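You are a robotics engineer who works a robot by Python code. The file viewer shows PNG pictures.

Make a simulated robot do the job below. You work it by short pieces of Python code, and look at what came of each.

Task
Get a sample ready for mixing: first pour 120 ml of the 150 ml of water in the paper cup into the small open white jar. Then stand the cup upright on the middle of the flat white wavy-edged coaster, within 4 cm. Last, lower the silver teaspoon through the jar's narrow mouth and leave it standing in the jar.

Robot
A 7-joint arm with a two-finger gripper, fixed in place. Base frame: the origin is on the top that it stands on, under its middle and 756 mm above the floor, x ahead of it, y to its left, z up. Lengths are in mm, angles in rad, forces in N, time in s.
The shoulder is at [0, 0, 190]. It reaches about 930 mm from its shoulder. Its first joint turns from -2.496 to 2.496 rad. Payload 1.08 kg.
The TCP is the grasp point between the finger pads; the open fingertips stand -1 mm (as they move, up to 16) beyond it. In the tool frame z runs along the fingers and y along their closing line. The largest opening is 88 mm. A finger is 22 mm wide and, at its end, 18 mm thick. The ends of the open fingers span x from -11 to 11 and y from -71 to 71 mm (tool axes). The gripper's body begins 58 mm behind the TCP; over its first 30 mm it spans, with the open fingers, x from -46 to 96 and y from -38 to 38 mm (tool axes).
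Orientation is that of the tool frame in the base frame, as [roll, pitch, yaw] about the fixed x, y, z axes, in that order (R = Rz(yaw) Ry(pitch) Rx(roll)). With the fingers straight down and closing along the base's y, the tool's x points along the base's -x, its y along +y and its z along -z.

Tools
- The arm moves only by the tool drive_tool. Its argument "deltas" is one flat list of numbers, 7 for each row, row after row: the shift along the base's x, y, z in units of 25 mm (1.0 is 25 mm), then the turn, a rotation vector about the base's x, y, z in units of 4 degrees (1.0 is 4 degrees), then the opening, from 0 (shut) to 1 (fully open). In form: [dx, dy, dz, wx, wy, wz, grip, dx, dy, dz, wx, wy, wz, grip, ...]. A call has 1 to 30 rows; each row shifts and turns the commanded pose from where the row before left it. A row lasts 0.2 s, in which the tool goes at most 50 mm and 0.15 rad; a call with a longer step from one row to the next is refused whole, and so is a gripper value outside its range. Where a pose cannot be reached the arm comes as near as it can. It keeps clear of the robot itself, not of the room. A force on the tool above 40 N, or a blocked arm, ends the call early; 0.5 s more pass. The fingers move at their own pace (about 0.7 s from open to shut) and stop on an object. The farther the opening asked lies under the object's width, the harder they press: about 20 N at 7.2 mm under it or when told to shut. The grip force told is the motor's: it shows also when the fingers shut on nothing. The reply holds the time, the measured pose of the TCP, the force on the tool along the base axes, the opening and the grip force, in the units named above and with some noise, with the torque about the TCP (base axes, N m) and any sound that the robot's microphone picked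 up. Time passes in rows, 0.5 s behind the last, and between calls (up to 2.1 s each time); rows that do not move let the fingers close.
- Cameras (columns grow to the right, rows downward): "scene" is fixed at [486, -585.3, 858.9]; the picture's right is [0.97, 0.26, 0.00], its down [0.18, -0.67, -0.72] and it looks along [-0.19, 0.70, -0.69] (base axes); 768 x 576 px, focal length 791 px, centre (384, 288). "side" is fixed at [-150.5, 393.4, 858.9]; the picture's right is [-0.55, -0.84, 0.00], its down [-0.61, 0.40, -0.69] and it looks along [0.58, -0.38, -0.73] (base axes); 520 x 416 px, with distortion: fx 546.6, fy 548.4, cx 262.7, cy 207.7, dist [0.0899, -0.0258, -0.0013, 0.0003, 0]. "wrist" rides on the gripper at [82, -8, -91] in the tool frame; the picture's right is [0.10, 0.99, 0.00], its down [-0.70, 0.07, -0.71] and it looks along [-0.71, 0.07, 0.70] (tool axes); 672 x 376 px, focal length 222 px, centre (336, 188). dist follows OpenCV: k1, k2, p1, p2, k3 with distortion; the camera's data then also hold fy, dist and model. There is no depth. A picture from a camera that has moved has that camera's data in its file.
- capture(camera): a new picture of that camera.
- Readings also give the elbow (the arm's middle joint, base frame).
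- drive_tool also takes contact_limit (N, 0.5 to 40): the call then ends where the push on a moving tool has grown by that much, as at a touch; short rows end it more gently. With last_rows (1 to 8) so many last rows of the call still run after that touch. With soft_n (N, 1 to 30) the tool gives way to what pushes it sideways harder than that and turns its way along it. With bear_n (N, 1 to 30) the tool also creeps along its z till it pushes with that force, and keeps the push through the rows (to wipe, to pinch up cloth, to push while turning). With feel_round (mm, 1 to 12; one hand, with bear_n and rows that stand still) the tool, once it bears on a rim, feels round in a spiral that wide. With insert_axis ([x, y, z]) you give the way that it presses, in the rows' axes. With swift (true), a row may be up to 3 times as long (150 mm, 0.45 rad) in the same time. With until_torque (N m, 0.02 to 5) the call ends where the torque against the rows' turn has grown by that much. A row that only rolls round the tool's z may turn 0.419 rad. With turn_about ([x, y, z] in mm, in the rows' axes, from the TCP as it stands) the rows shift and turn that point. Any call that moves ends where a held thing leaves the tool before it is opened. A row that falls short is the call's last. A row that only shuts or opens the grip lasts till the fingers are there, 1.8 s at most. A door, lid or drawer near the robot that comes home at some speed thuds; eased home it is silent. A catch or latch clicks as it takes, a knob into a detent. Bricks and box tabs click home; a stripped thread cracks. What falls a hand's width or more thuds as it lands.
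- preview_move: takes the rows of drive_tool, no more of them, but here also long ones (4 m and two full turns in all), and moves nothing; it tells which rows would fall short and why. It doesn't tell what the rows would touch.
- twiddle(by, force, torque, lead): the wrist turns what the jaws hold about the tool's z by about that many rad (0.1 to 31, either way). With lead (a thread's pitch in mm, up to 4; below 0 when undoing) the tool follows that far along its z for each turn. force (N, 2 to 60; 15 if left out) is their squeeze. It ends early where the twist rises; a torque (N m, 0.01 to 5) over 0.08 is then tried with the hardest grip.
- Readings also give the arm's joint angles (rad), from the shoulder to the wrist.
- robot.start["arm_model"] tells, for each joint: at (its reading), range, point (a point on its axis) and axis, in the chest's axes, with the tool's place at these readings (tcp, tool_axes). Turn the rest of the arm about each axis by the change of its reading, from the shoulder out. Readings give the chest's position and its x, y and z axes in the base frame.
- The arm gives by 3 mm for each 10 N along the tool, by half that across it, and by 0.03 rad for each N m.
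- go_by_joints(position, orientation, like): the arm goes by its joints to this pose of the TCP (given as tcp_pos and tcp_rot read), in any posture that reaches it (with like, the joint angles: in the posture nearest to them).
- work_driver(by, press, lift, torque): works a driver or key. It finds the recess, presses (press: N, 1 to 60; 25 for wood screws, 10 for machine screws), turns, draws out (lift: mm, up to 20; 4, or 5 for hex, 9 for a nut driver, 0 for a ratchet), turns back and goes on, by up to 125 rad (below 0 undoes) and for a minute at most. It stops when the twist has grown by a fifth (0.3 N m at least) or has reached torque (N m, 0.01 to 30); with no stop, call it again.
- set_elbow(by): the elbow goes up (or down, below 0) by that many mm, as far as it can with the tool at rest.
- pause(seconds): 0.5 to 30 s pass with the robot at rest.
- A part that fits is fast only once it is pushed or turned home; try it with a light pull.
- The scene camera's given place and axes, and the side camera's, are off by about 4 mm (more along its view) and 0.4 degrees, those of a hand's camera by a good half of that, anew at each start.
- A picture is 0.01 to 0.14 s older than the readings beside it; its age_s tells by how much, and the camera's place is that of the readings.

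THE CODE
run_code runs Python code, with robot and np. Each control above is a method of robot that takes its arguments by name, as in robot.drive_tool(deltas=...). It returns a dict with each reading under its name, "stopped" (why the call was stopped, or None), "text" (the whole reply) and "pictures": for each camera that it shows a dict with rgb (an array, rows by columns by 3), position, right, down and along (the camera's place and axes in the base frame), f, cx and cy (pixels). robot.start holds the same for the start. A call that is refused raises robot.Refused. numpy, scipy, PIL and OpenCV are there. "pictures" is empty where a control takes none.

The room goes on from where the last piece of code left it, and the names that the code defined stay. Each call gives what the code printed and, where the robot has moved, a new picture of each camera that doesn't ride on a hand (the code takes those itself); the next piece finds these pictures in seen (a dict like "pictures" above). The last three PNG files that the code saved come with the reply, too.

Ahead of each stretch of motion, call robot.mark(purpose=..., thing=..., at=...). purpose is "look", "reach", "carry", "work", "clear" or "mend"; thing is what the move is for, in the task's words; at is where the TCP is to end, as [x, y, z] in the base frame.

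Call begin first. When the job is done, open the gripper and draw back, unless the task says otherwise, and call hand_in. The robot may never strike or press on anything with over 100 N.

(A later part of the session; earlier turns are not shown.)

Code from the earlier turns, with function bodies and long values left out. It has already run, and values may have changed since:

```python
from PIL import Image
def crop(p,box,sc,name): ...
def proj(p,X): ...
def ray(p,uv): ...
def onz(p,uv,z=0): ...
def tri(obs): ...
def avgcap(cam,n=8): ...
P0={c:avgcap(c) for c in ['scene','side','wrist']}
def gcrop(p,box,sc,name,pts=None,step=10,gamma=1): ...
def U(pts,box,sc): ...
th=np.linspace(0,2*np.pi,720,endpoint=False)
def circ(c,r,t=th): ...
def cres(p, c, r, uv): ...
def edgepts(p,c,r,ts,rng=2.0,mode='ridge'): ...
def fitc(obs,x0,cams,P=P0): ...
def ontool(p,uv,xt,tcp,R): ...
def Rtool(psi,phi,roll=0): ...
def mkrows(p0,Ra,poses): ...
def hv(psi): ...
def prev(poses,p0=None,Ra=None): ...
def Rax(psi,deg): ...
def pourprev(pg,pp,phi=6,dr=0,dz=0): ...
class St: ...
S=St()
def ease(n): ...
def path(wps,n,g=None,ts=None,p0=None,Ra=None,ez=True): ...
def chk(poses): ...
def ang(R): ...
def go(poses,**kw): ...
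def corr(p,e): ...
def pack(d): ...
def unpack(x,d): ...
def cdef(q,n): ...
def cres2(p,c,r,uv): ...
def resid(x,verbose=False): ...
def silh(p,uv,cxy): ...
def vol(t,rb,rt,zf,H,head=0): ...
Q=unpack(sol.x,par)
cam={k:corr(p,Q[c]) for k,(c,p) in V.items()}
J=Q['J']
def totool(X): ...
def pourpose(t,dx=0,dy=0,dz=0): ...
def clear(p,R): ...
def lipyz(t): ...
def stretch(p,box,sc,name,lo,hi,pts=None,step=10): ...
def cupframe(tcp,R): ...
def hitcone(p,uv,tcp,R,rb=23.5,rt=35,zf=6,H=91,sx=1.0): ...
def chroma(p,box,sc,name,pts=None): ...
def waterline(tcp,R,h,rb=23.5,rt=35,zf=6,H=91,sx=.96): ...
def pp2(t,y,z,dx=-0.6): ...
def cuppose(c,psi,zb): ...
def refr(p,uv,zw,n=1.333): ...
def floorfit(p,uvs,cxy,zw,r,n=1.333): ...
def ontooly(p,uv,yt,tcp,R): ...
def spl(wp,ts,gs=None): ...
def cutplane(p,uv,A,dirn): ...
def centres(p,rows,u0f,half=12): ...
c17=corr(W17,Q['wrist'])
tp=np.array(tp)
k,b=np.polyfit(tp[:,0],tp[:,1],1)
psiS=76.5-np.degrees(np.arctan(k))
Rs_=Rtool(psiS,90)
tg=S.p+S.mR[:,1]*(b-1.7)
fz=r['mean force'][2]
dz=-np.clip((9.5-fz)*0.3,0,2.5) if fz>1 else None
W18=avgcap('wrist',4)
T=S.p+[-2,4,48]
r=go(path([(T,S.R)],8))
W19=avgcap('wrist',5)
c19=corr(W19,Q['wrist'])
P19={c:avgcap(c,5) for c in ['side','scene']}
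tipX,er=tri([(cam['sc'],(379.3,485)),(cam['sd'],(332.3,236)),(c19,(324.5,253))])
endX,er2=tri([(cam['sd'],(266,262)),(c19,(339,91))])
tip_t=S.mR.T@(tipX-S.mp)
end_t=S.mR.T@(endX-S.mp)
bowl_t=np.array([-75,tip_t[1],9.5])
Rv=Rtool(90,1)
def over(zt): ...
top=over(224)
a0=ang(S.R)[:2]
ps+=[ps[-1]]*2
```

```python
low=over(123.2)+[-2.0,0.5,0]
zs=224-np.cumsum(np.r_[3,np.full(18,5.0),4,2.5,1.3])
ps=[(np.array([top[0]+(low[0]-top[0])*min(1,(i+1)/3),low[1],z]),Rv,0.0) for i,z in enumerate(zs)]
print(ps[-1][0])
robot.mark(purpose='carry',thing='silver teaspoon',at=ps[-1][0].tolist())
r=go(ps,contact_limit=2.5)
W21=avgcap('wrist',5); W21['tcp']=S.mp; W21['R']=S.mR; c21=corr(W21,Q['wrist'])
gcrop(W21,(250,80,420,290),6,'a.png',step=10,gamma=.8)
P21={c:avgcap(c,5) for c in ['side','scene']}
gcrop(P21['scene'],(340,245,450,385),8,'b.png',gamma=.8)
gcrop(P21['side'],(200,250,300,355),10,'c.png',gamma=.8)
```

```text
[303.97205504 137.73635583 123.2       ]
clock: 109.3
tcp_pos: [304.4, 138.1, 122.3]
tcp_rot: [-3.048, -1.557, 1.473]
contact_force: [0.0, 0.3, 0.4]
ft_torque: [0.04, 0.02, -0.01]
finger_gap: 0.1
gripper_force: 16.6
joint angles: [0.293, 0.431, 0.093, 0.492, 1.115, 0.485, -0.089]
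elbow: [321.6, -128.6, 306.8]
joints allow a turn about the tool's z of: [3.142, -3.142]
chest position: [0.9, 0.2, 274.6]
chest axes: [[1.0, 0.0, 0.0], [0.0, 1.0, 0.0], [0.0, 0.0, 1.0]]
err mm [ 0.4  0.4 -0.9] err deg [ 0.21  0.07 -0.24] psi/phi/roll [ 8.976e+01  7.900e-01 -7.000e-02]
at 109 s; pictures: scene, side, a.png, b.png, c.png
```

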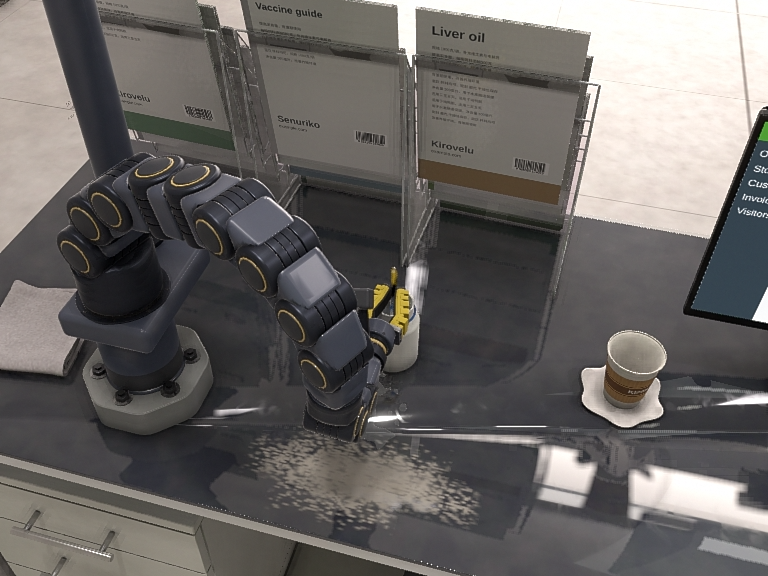

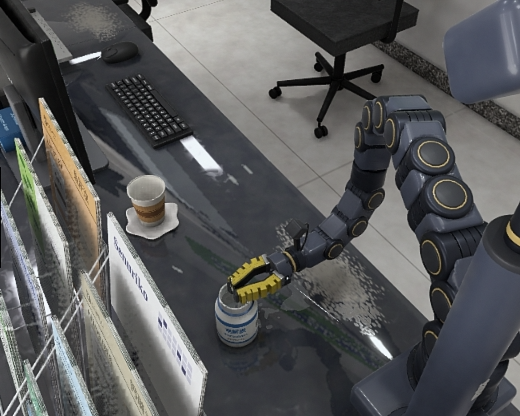

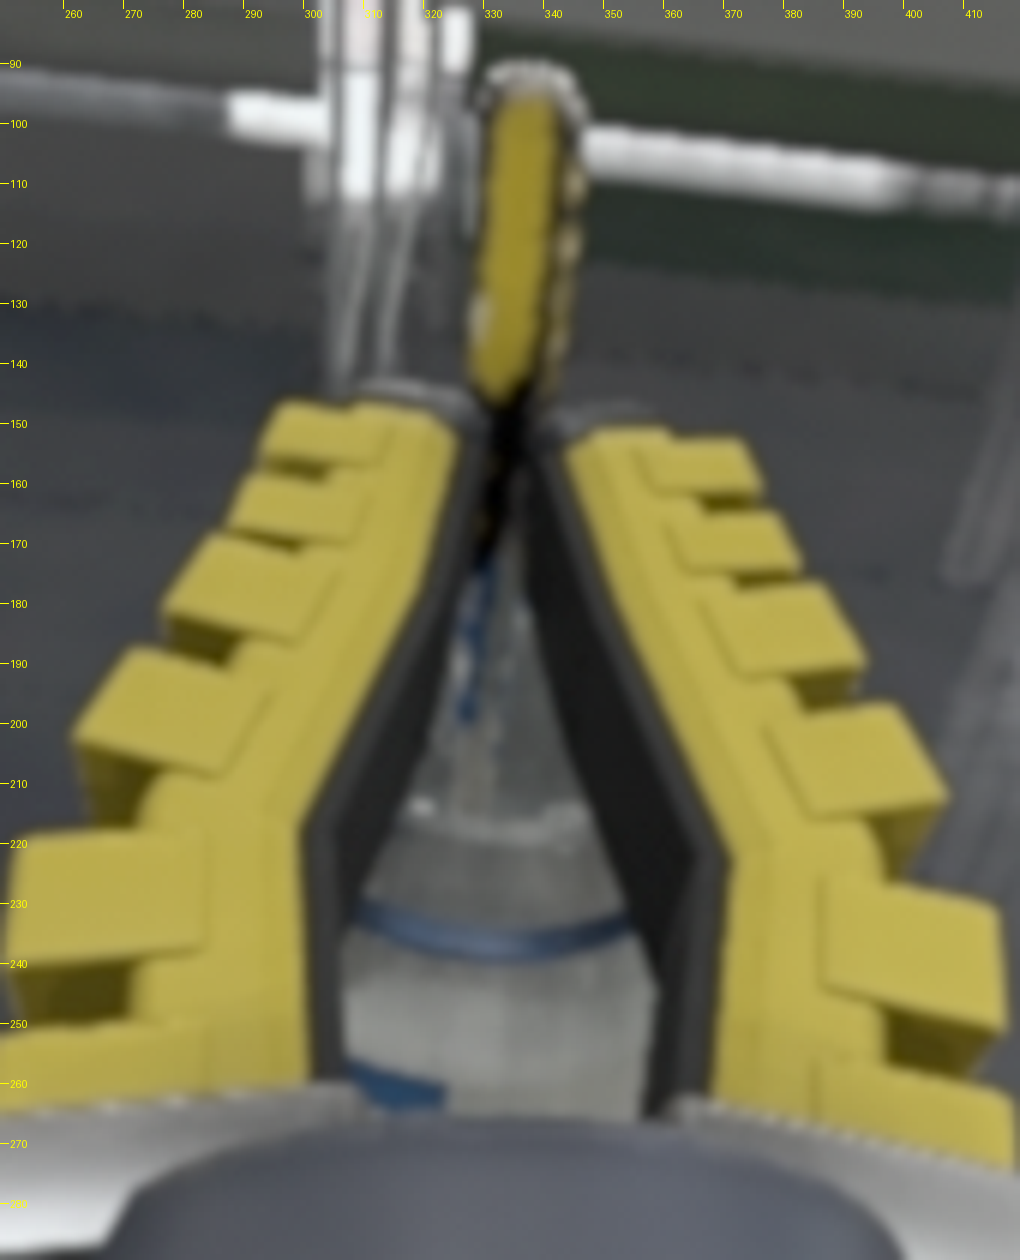

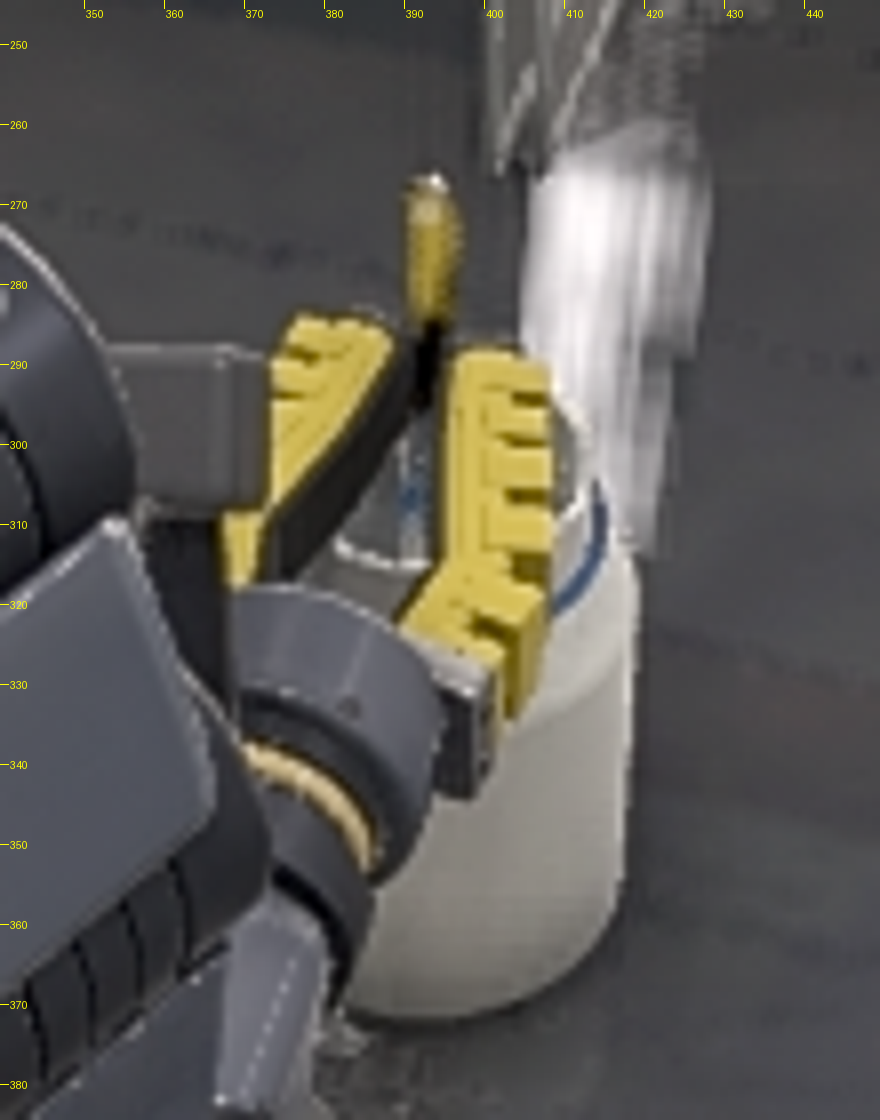

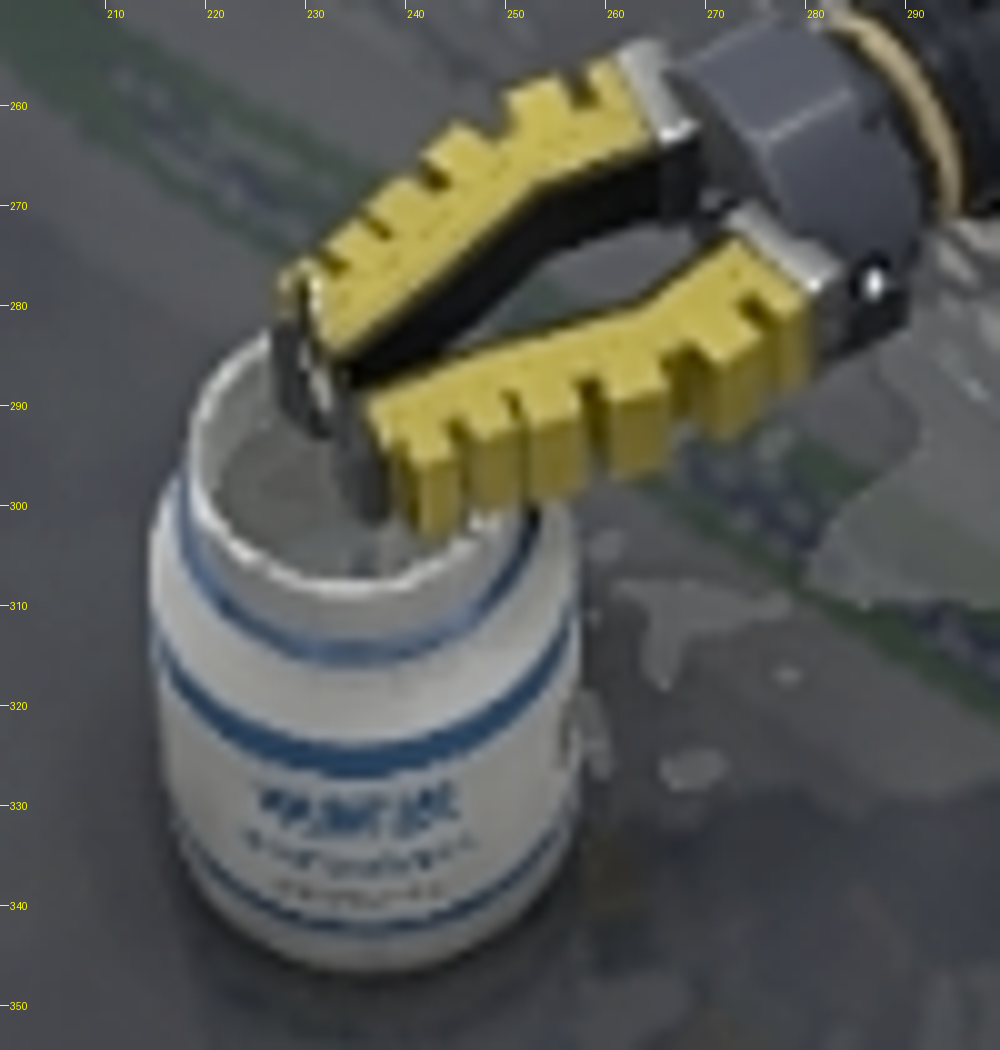

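```python
robot.mark(purpose='clear',thing='silver teaspoon',at=S.p.tolist())
r=go([(S.p,S.R,g/88) for g in [3.2,6.4,9.6,13,13,22,34,46]])
W22=avgcap('wrist',4); gcrop(W22,(250,80,420,290),6,'a.png',step=10,gamma=.8)
P22={c:avgcap(c,4) for c in ['side','scene']}
gcrop(P22['scene'],(340,245,450,385),8,'b.png',gamma=.8)
gcrop(P22['side'],(200,250,300,355),10,'c.png',gamma=.8)
```

```text
clock: 111.9
tcp_pos: [304.3, 138.1, 122.2]
tcp_rot: [2.587, -1.556, 2.119]
contact_force: [0.0, -0.1, 0.2]
mean force: [-0.03, -0.15, -0.21]
ft_torque: [0.01, 0.01, -0.02]
finger_gap: 48.7
gripper_force: 2.6
joint angles: [0.293, 0.433, 0.093, 0.492, 1.114, 0.485, -0.099]
elbow: [319.3, -129.1, 305.6]
joints allow a turn about the tool's z of: [3.142, -3.142]
chest position: [0.9, 0.2, 274.6]
chest axes: [[1.0, 0.0, 0.0], [0.0, 1.0, 0.0], [0.0, 0.0, 1.0]]
err mm [ 0.3  0.4 -1. ] err deg [ 0.28 -0.45 -0.36] psi/phi/roll [89.64  0.72  0.45]
at 112 s; pictures: scene, side, a.png, b.png, c.png
```

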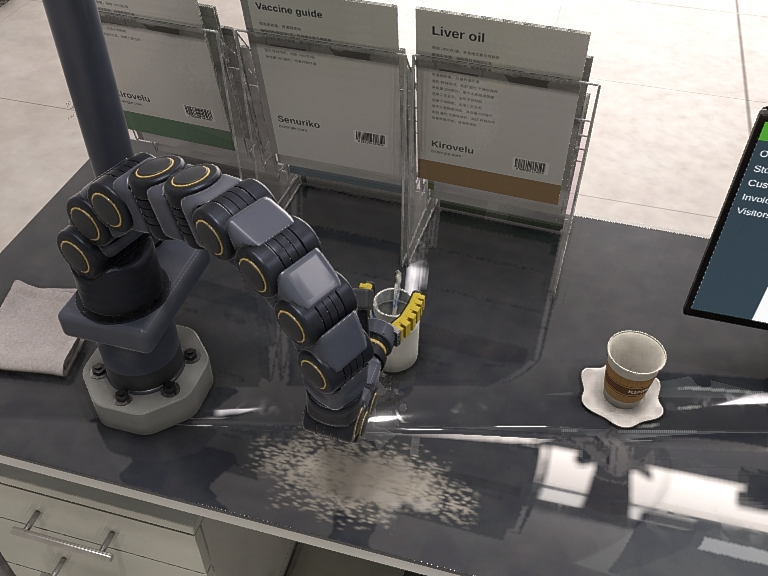

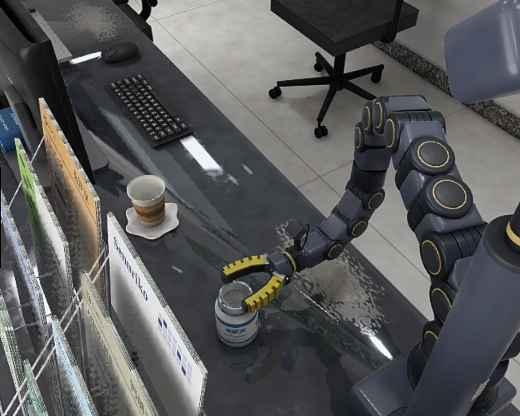

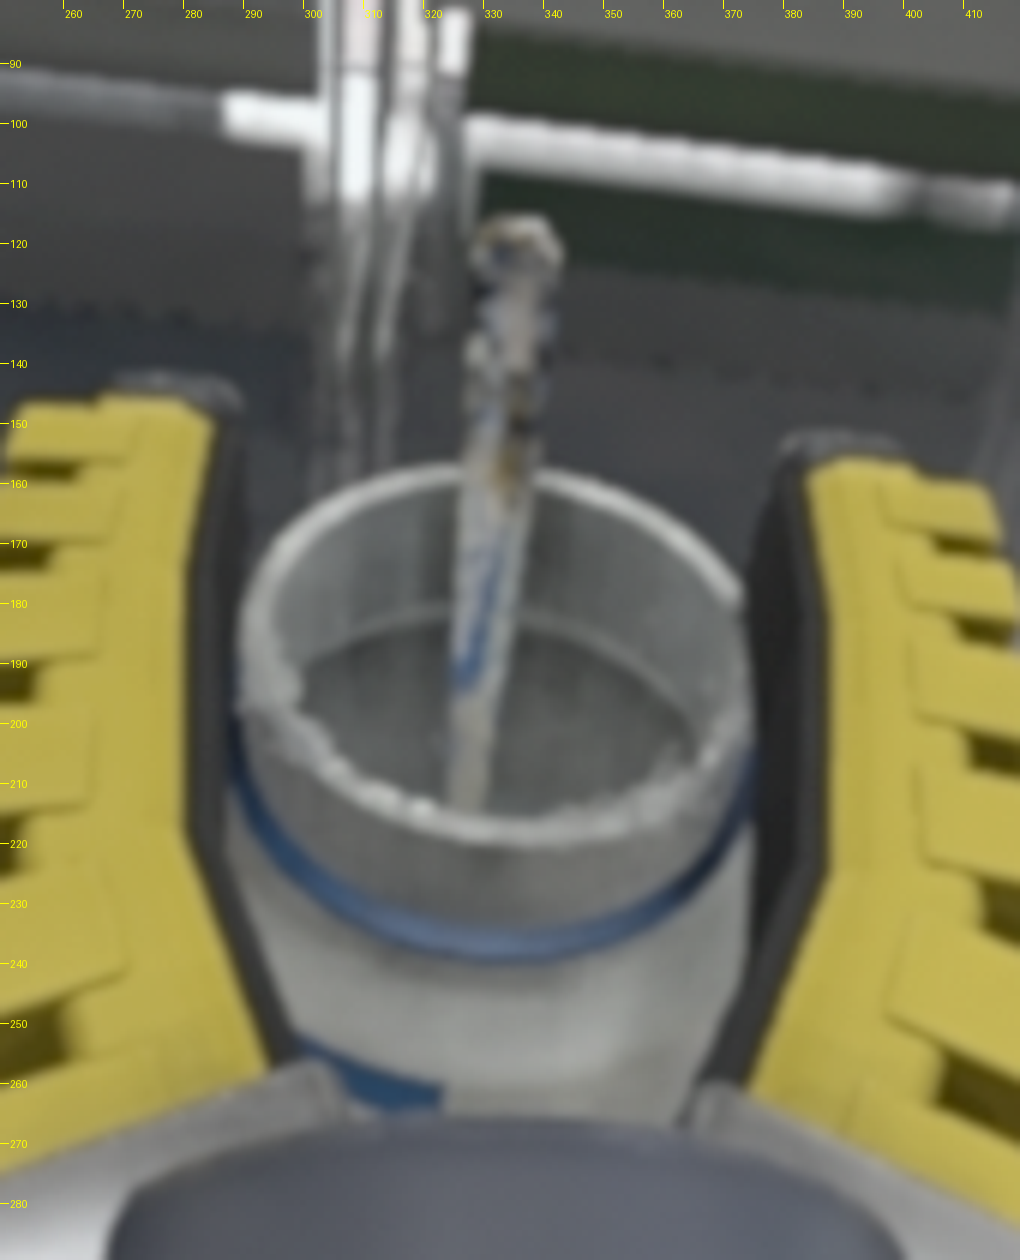

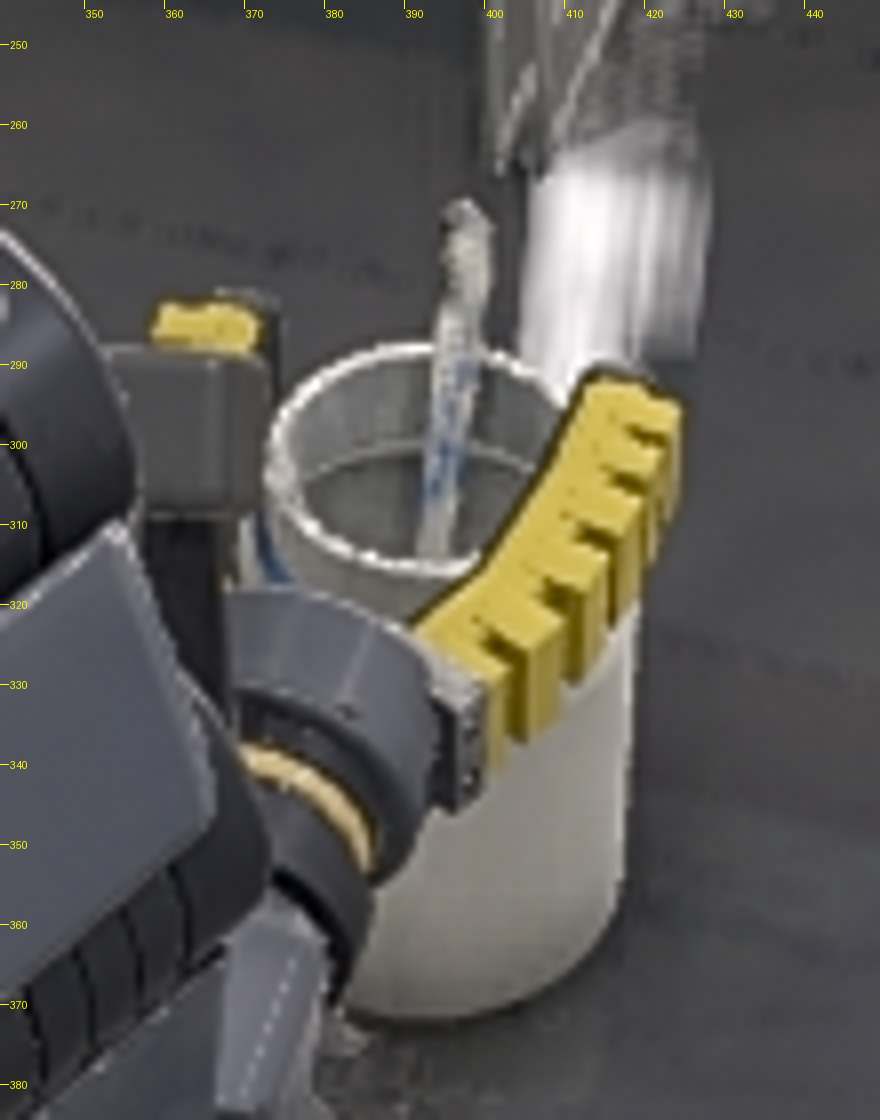

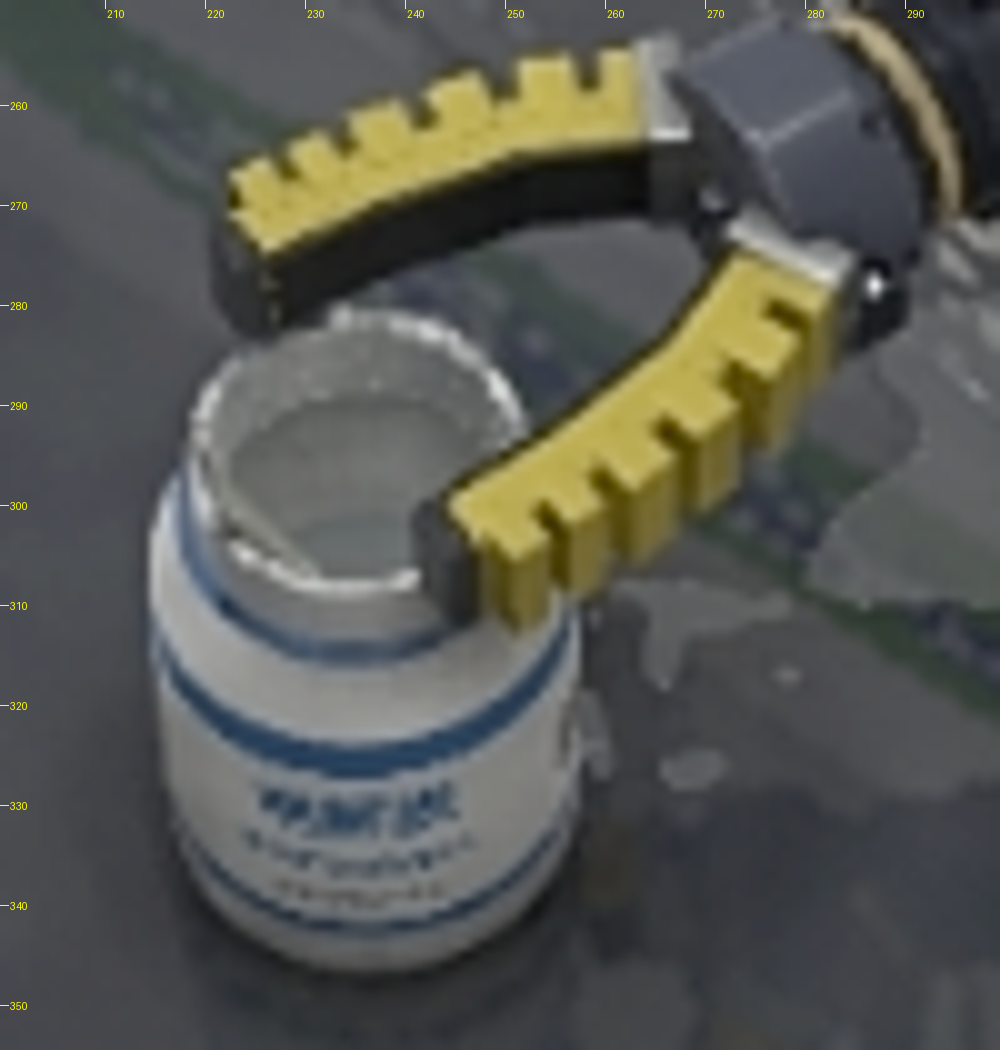

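```python
E=np.array([345,10,215.])
ps=spl([(S.p,(90,1)),(S.p+[2,-45,28],(90,5)),(E,(90,22))],[0,4,11],[46/88,.85,1.0])
if chk(ps):
    robot.mark(purpose='clear',thing='silver teaspoon',at=E.tolist())
    go(ps)
PF={c:avgcap(c,5) for c in ['side','scene','wrist']}
gcrop(PF['wrist'],(0,0,672,376),2,'a.png',step=0)
def sbs(c,box,sc,name):
    a=np.hstack([P0[c]['rgb'][box[1]:box[3],box[0]:box[2]],PF[c]['rgb'][box[1]:box[3],box[0]:box[2]]])
    Image.fromarray(a).resize((a.shape[1]*sc,a.shape[0]*sc),Image.BICUBIC).save(name)
sbs('side',(110,165,330,360),3,'b.png')
gcrop(PF['scene'],(570,315,680,440),8,'c.png',pts=proj(cam['sc'],circ([629.5,157.5,4],25,th[::15])))
```

```text
rows 11 max mm 21.2 max deg 3.3
every row is in reach
clock: 114.6
tcp_pos: [345.6, 7.6, 214.9]
tcp_rot: [3.131, -1.189, 1.578]
contact_force: [0.6, -0.6, -0.3]
ft_torque: [0.0, 0.0, 0.02]
finger_gap: 87.3
gripper_force: 0.2
joint angles: [0.62, 0.271, -0.066, 0.456, 0.995, 0.511, 0.384]
elbow: [275.4, -163.2, 469.5]
joints allow a turn about the tool's z of: [2.618, -3.84]
chest position: [0.9, 0.2, 274.6]
chest axes: [[1.0, 0.0, 0.0], [0.0, 1.0, 0.0], [0.0, 0.0, 1.0]]
err mm [ 0.6 -2.4 -0.1] err deg [ 0.13 -0.23 -0.15] psi/phi/roll [89.85 21.87  0.23]
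at 115 s; pictures: scene, side, a.png, b.png, c.png
```

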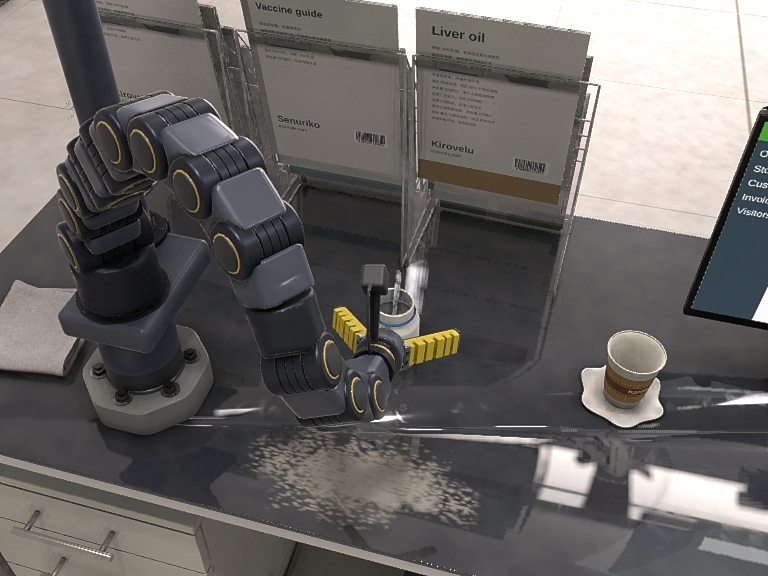

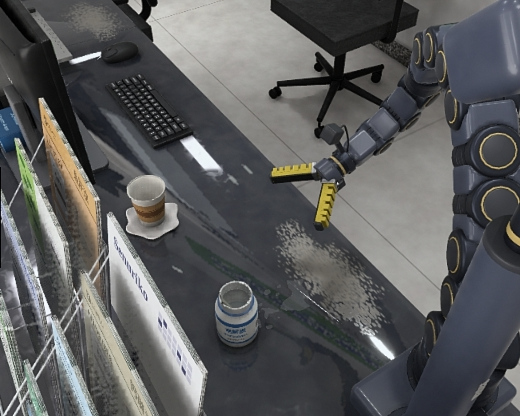

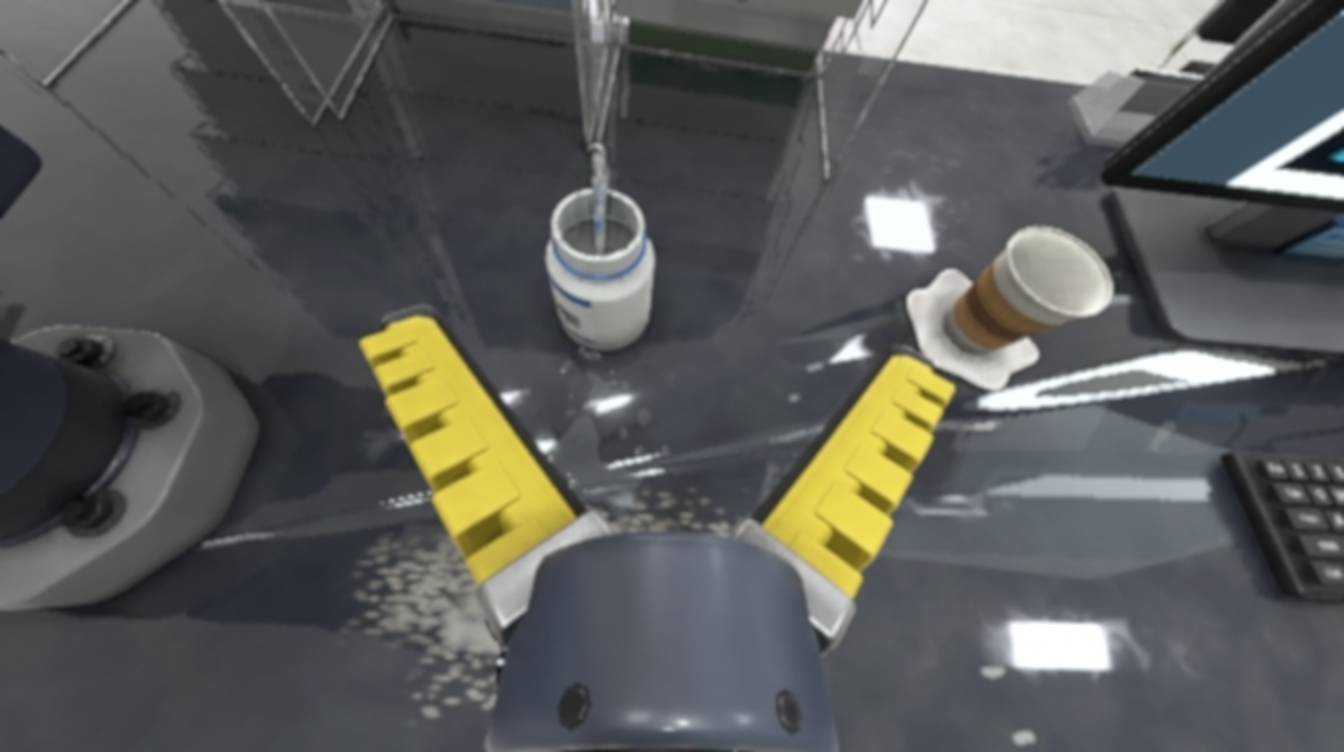

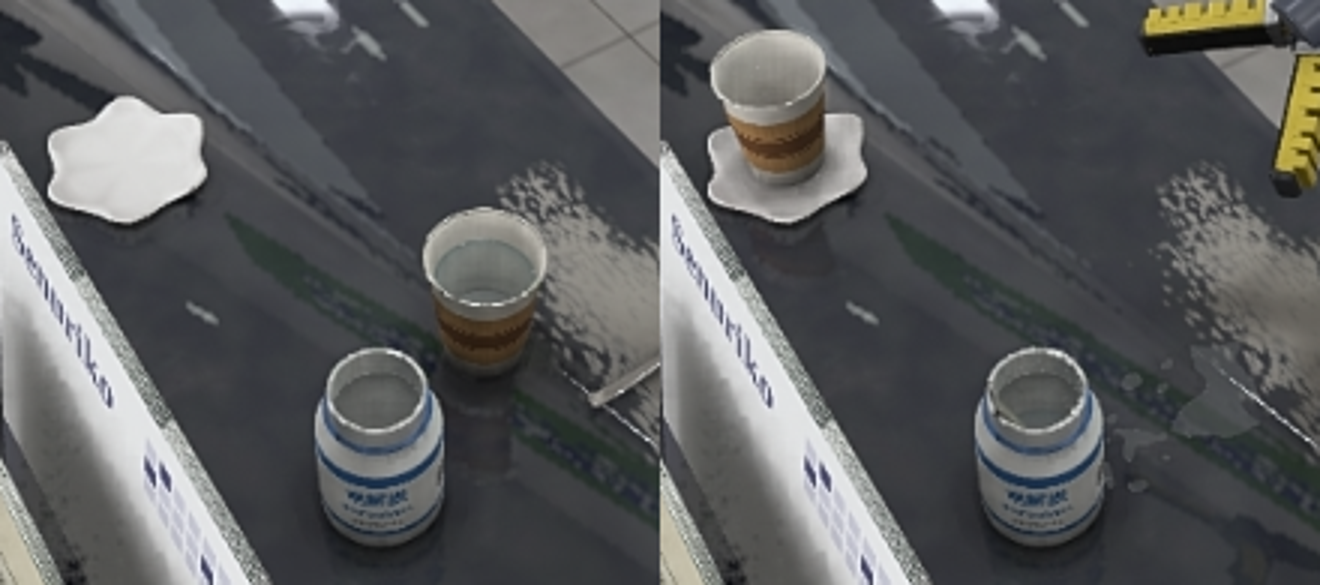

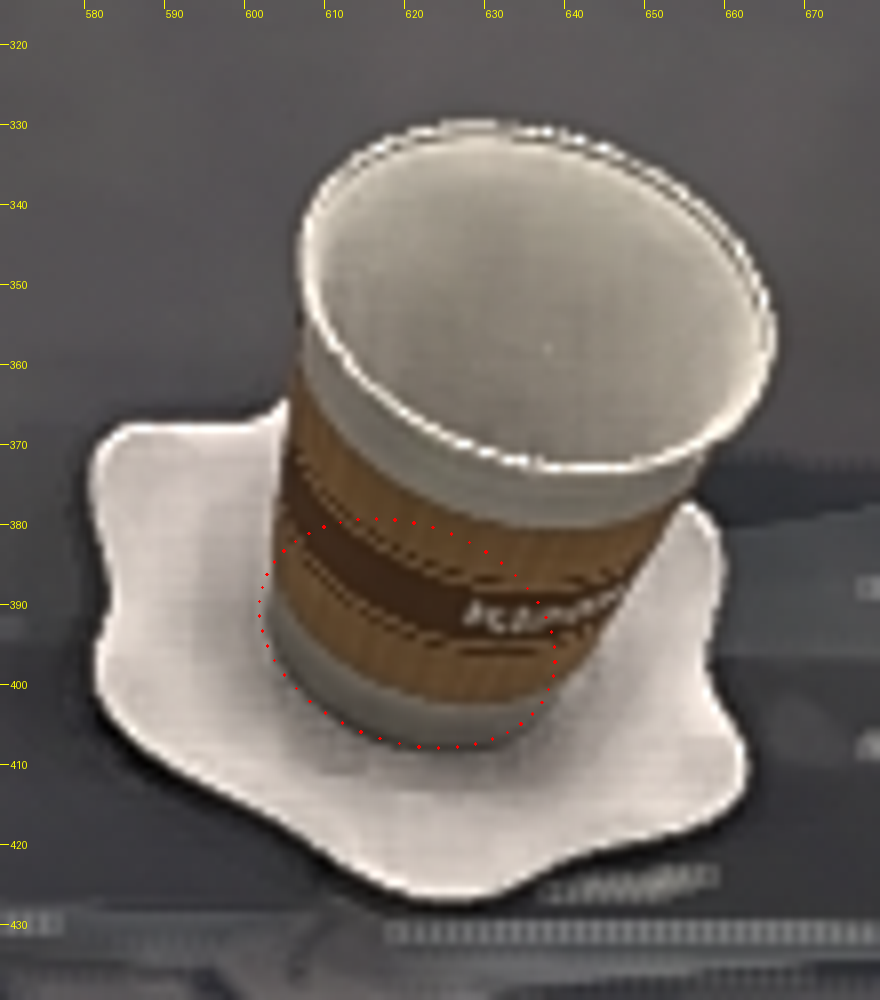

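Request:
hand_in()

```text
Handed in.
```

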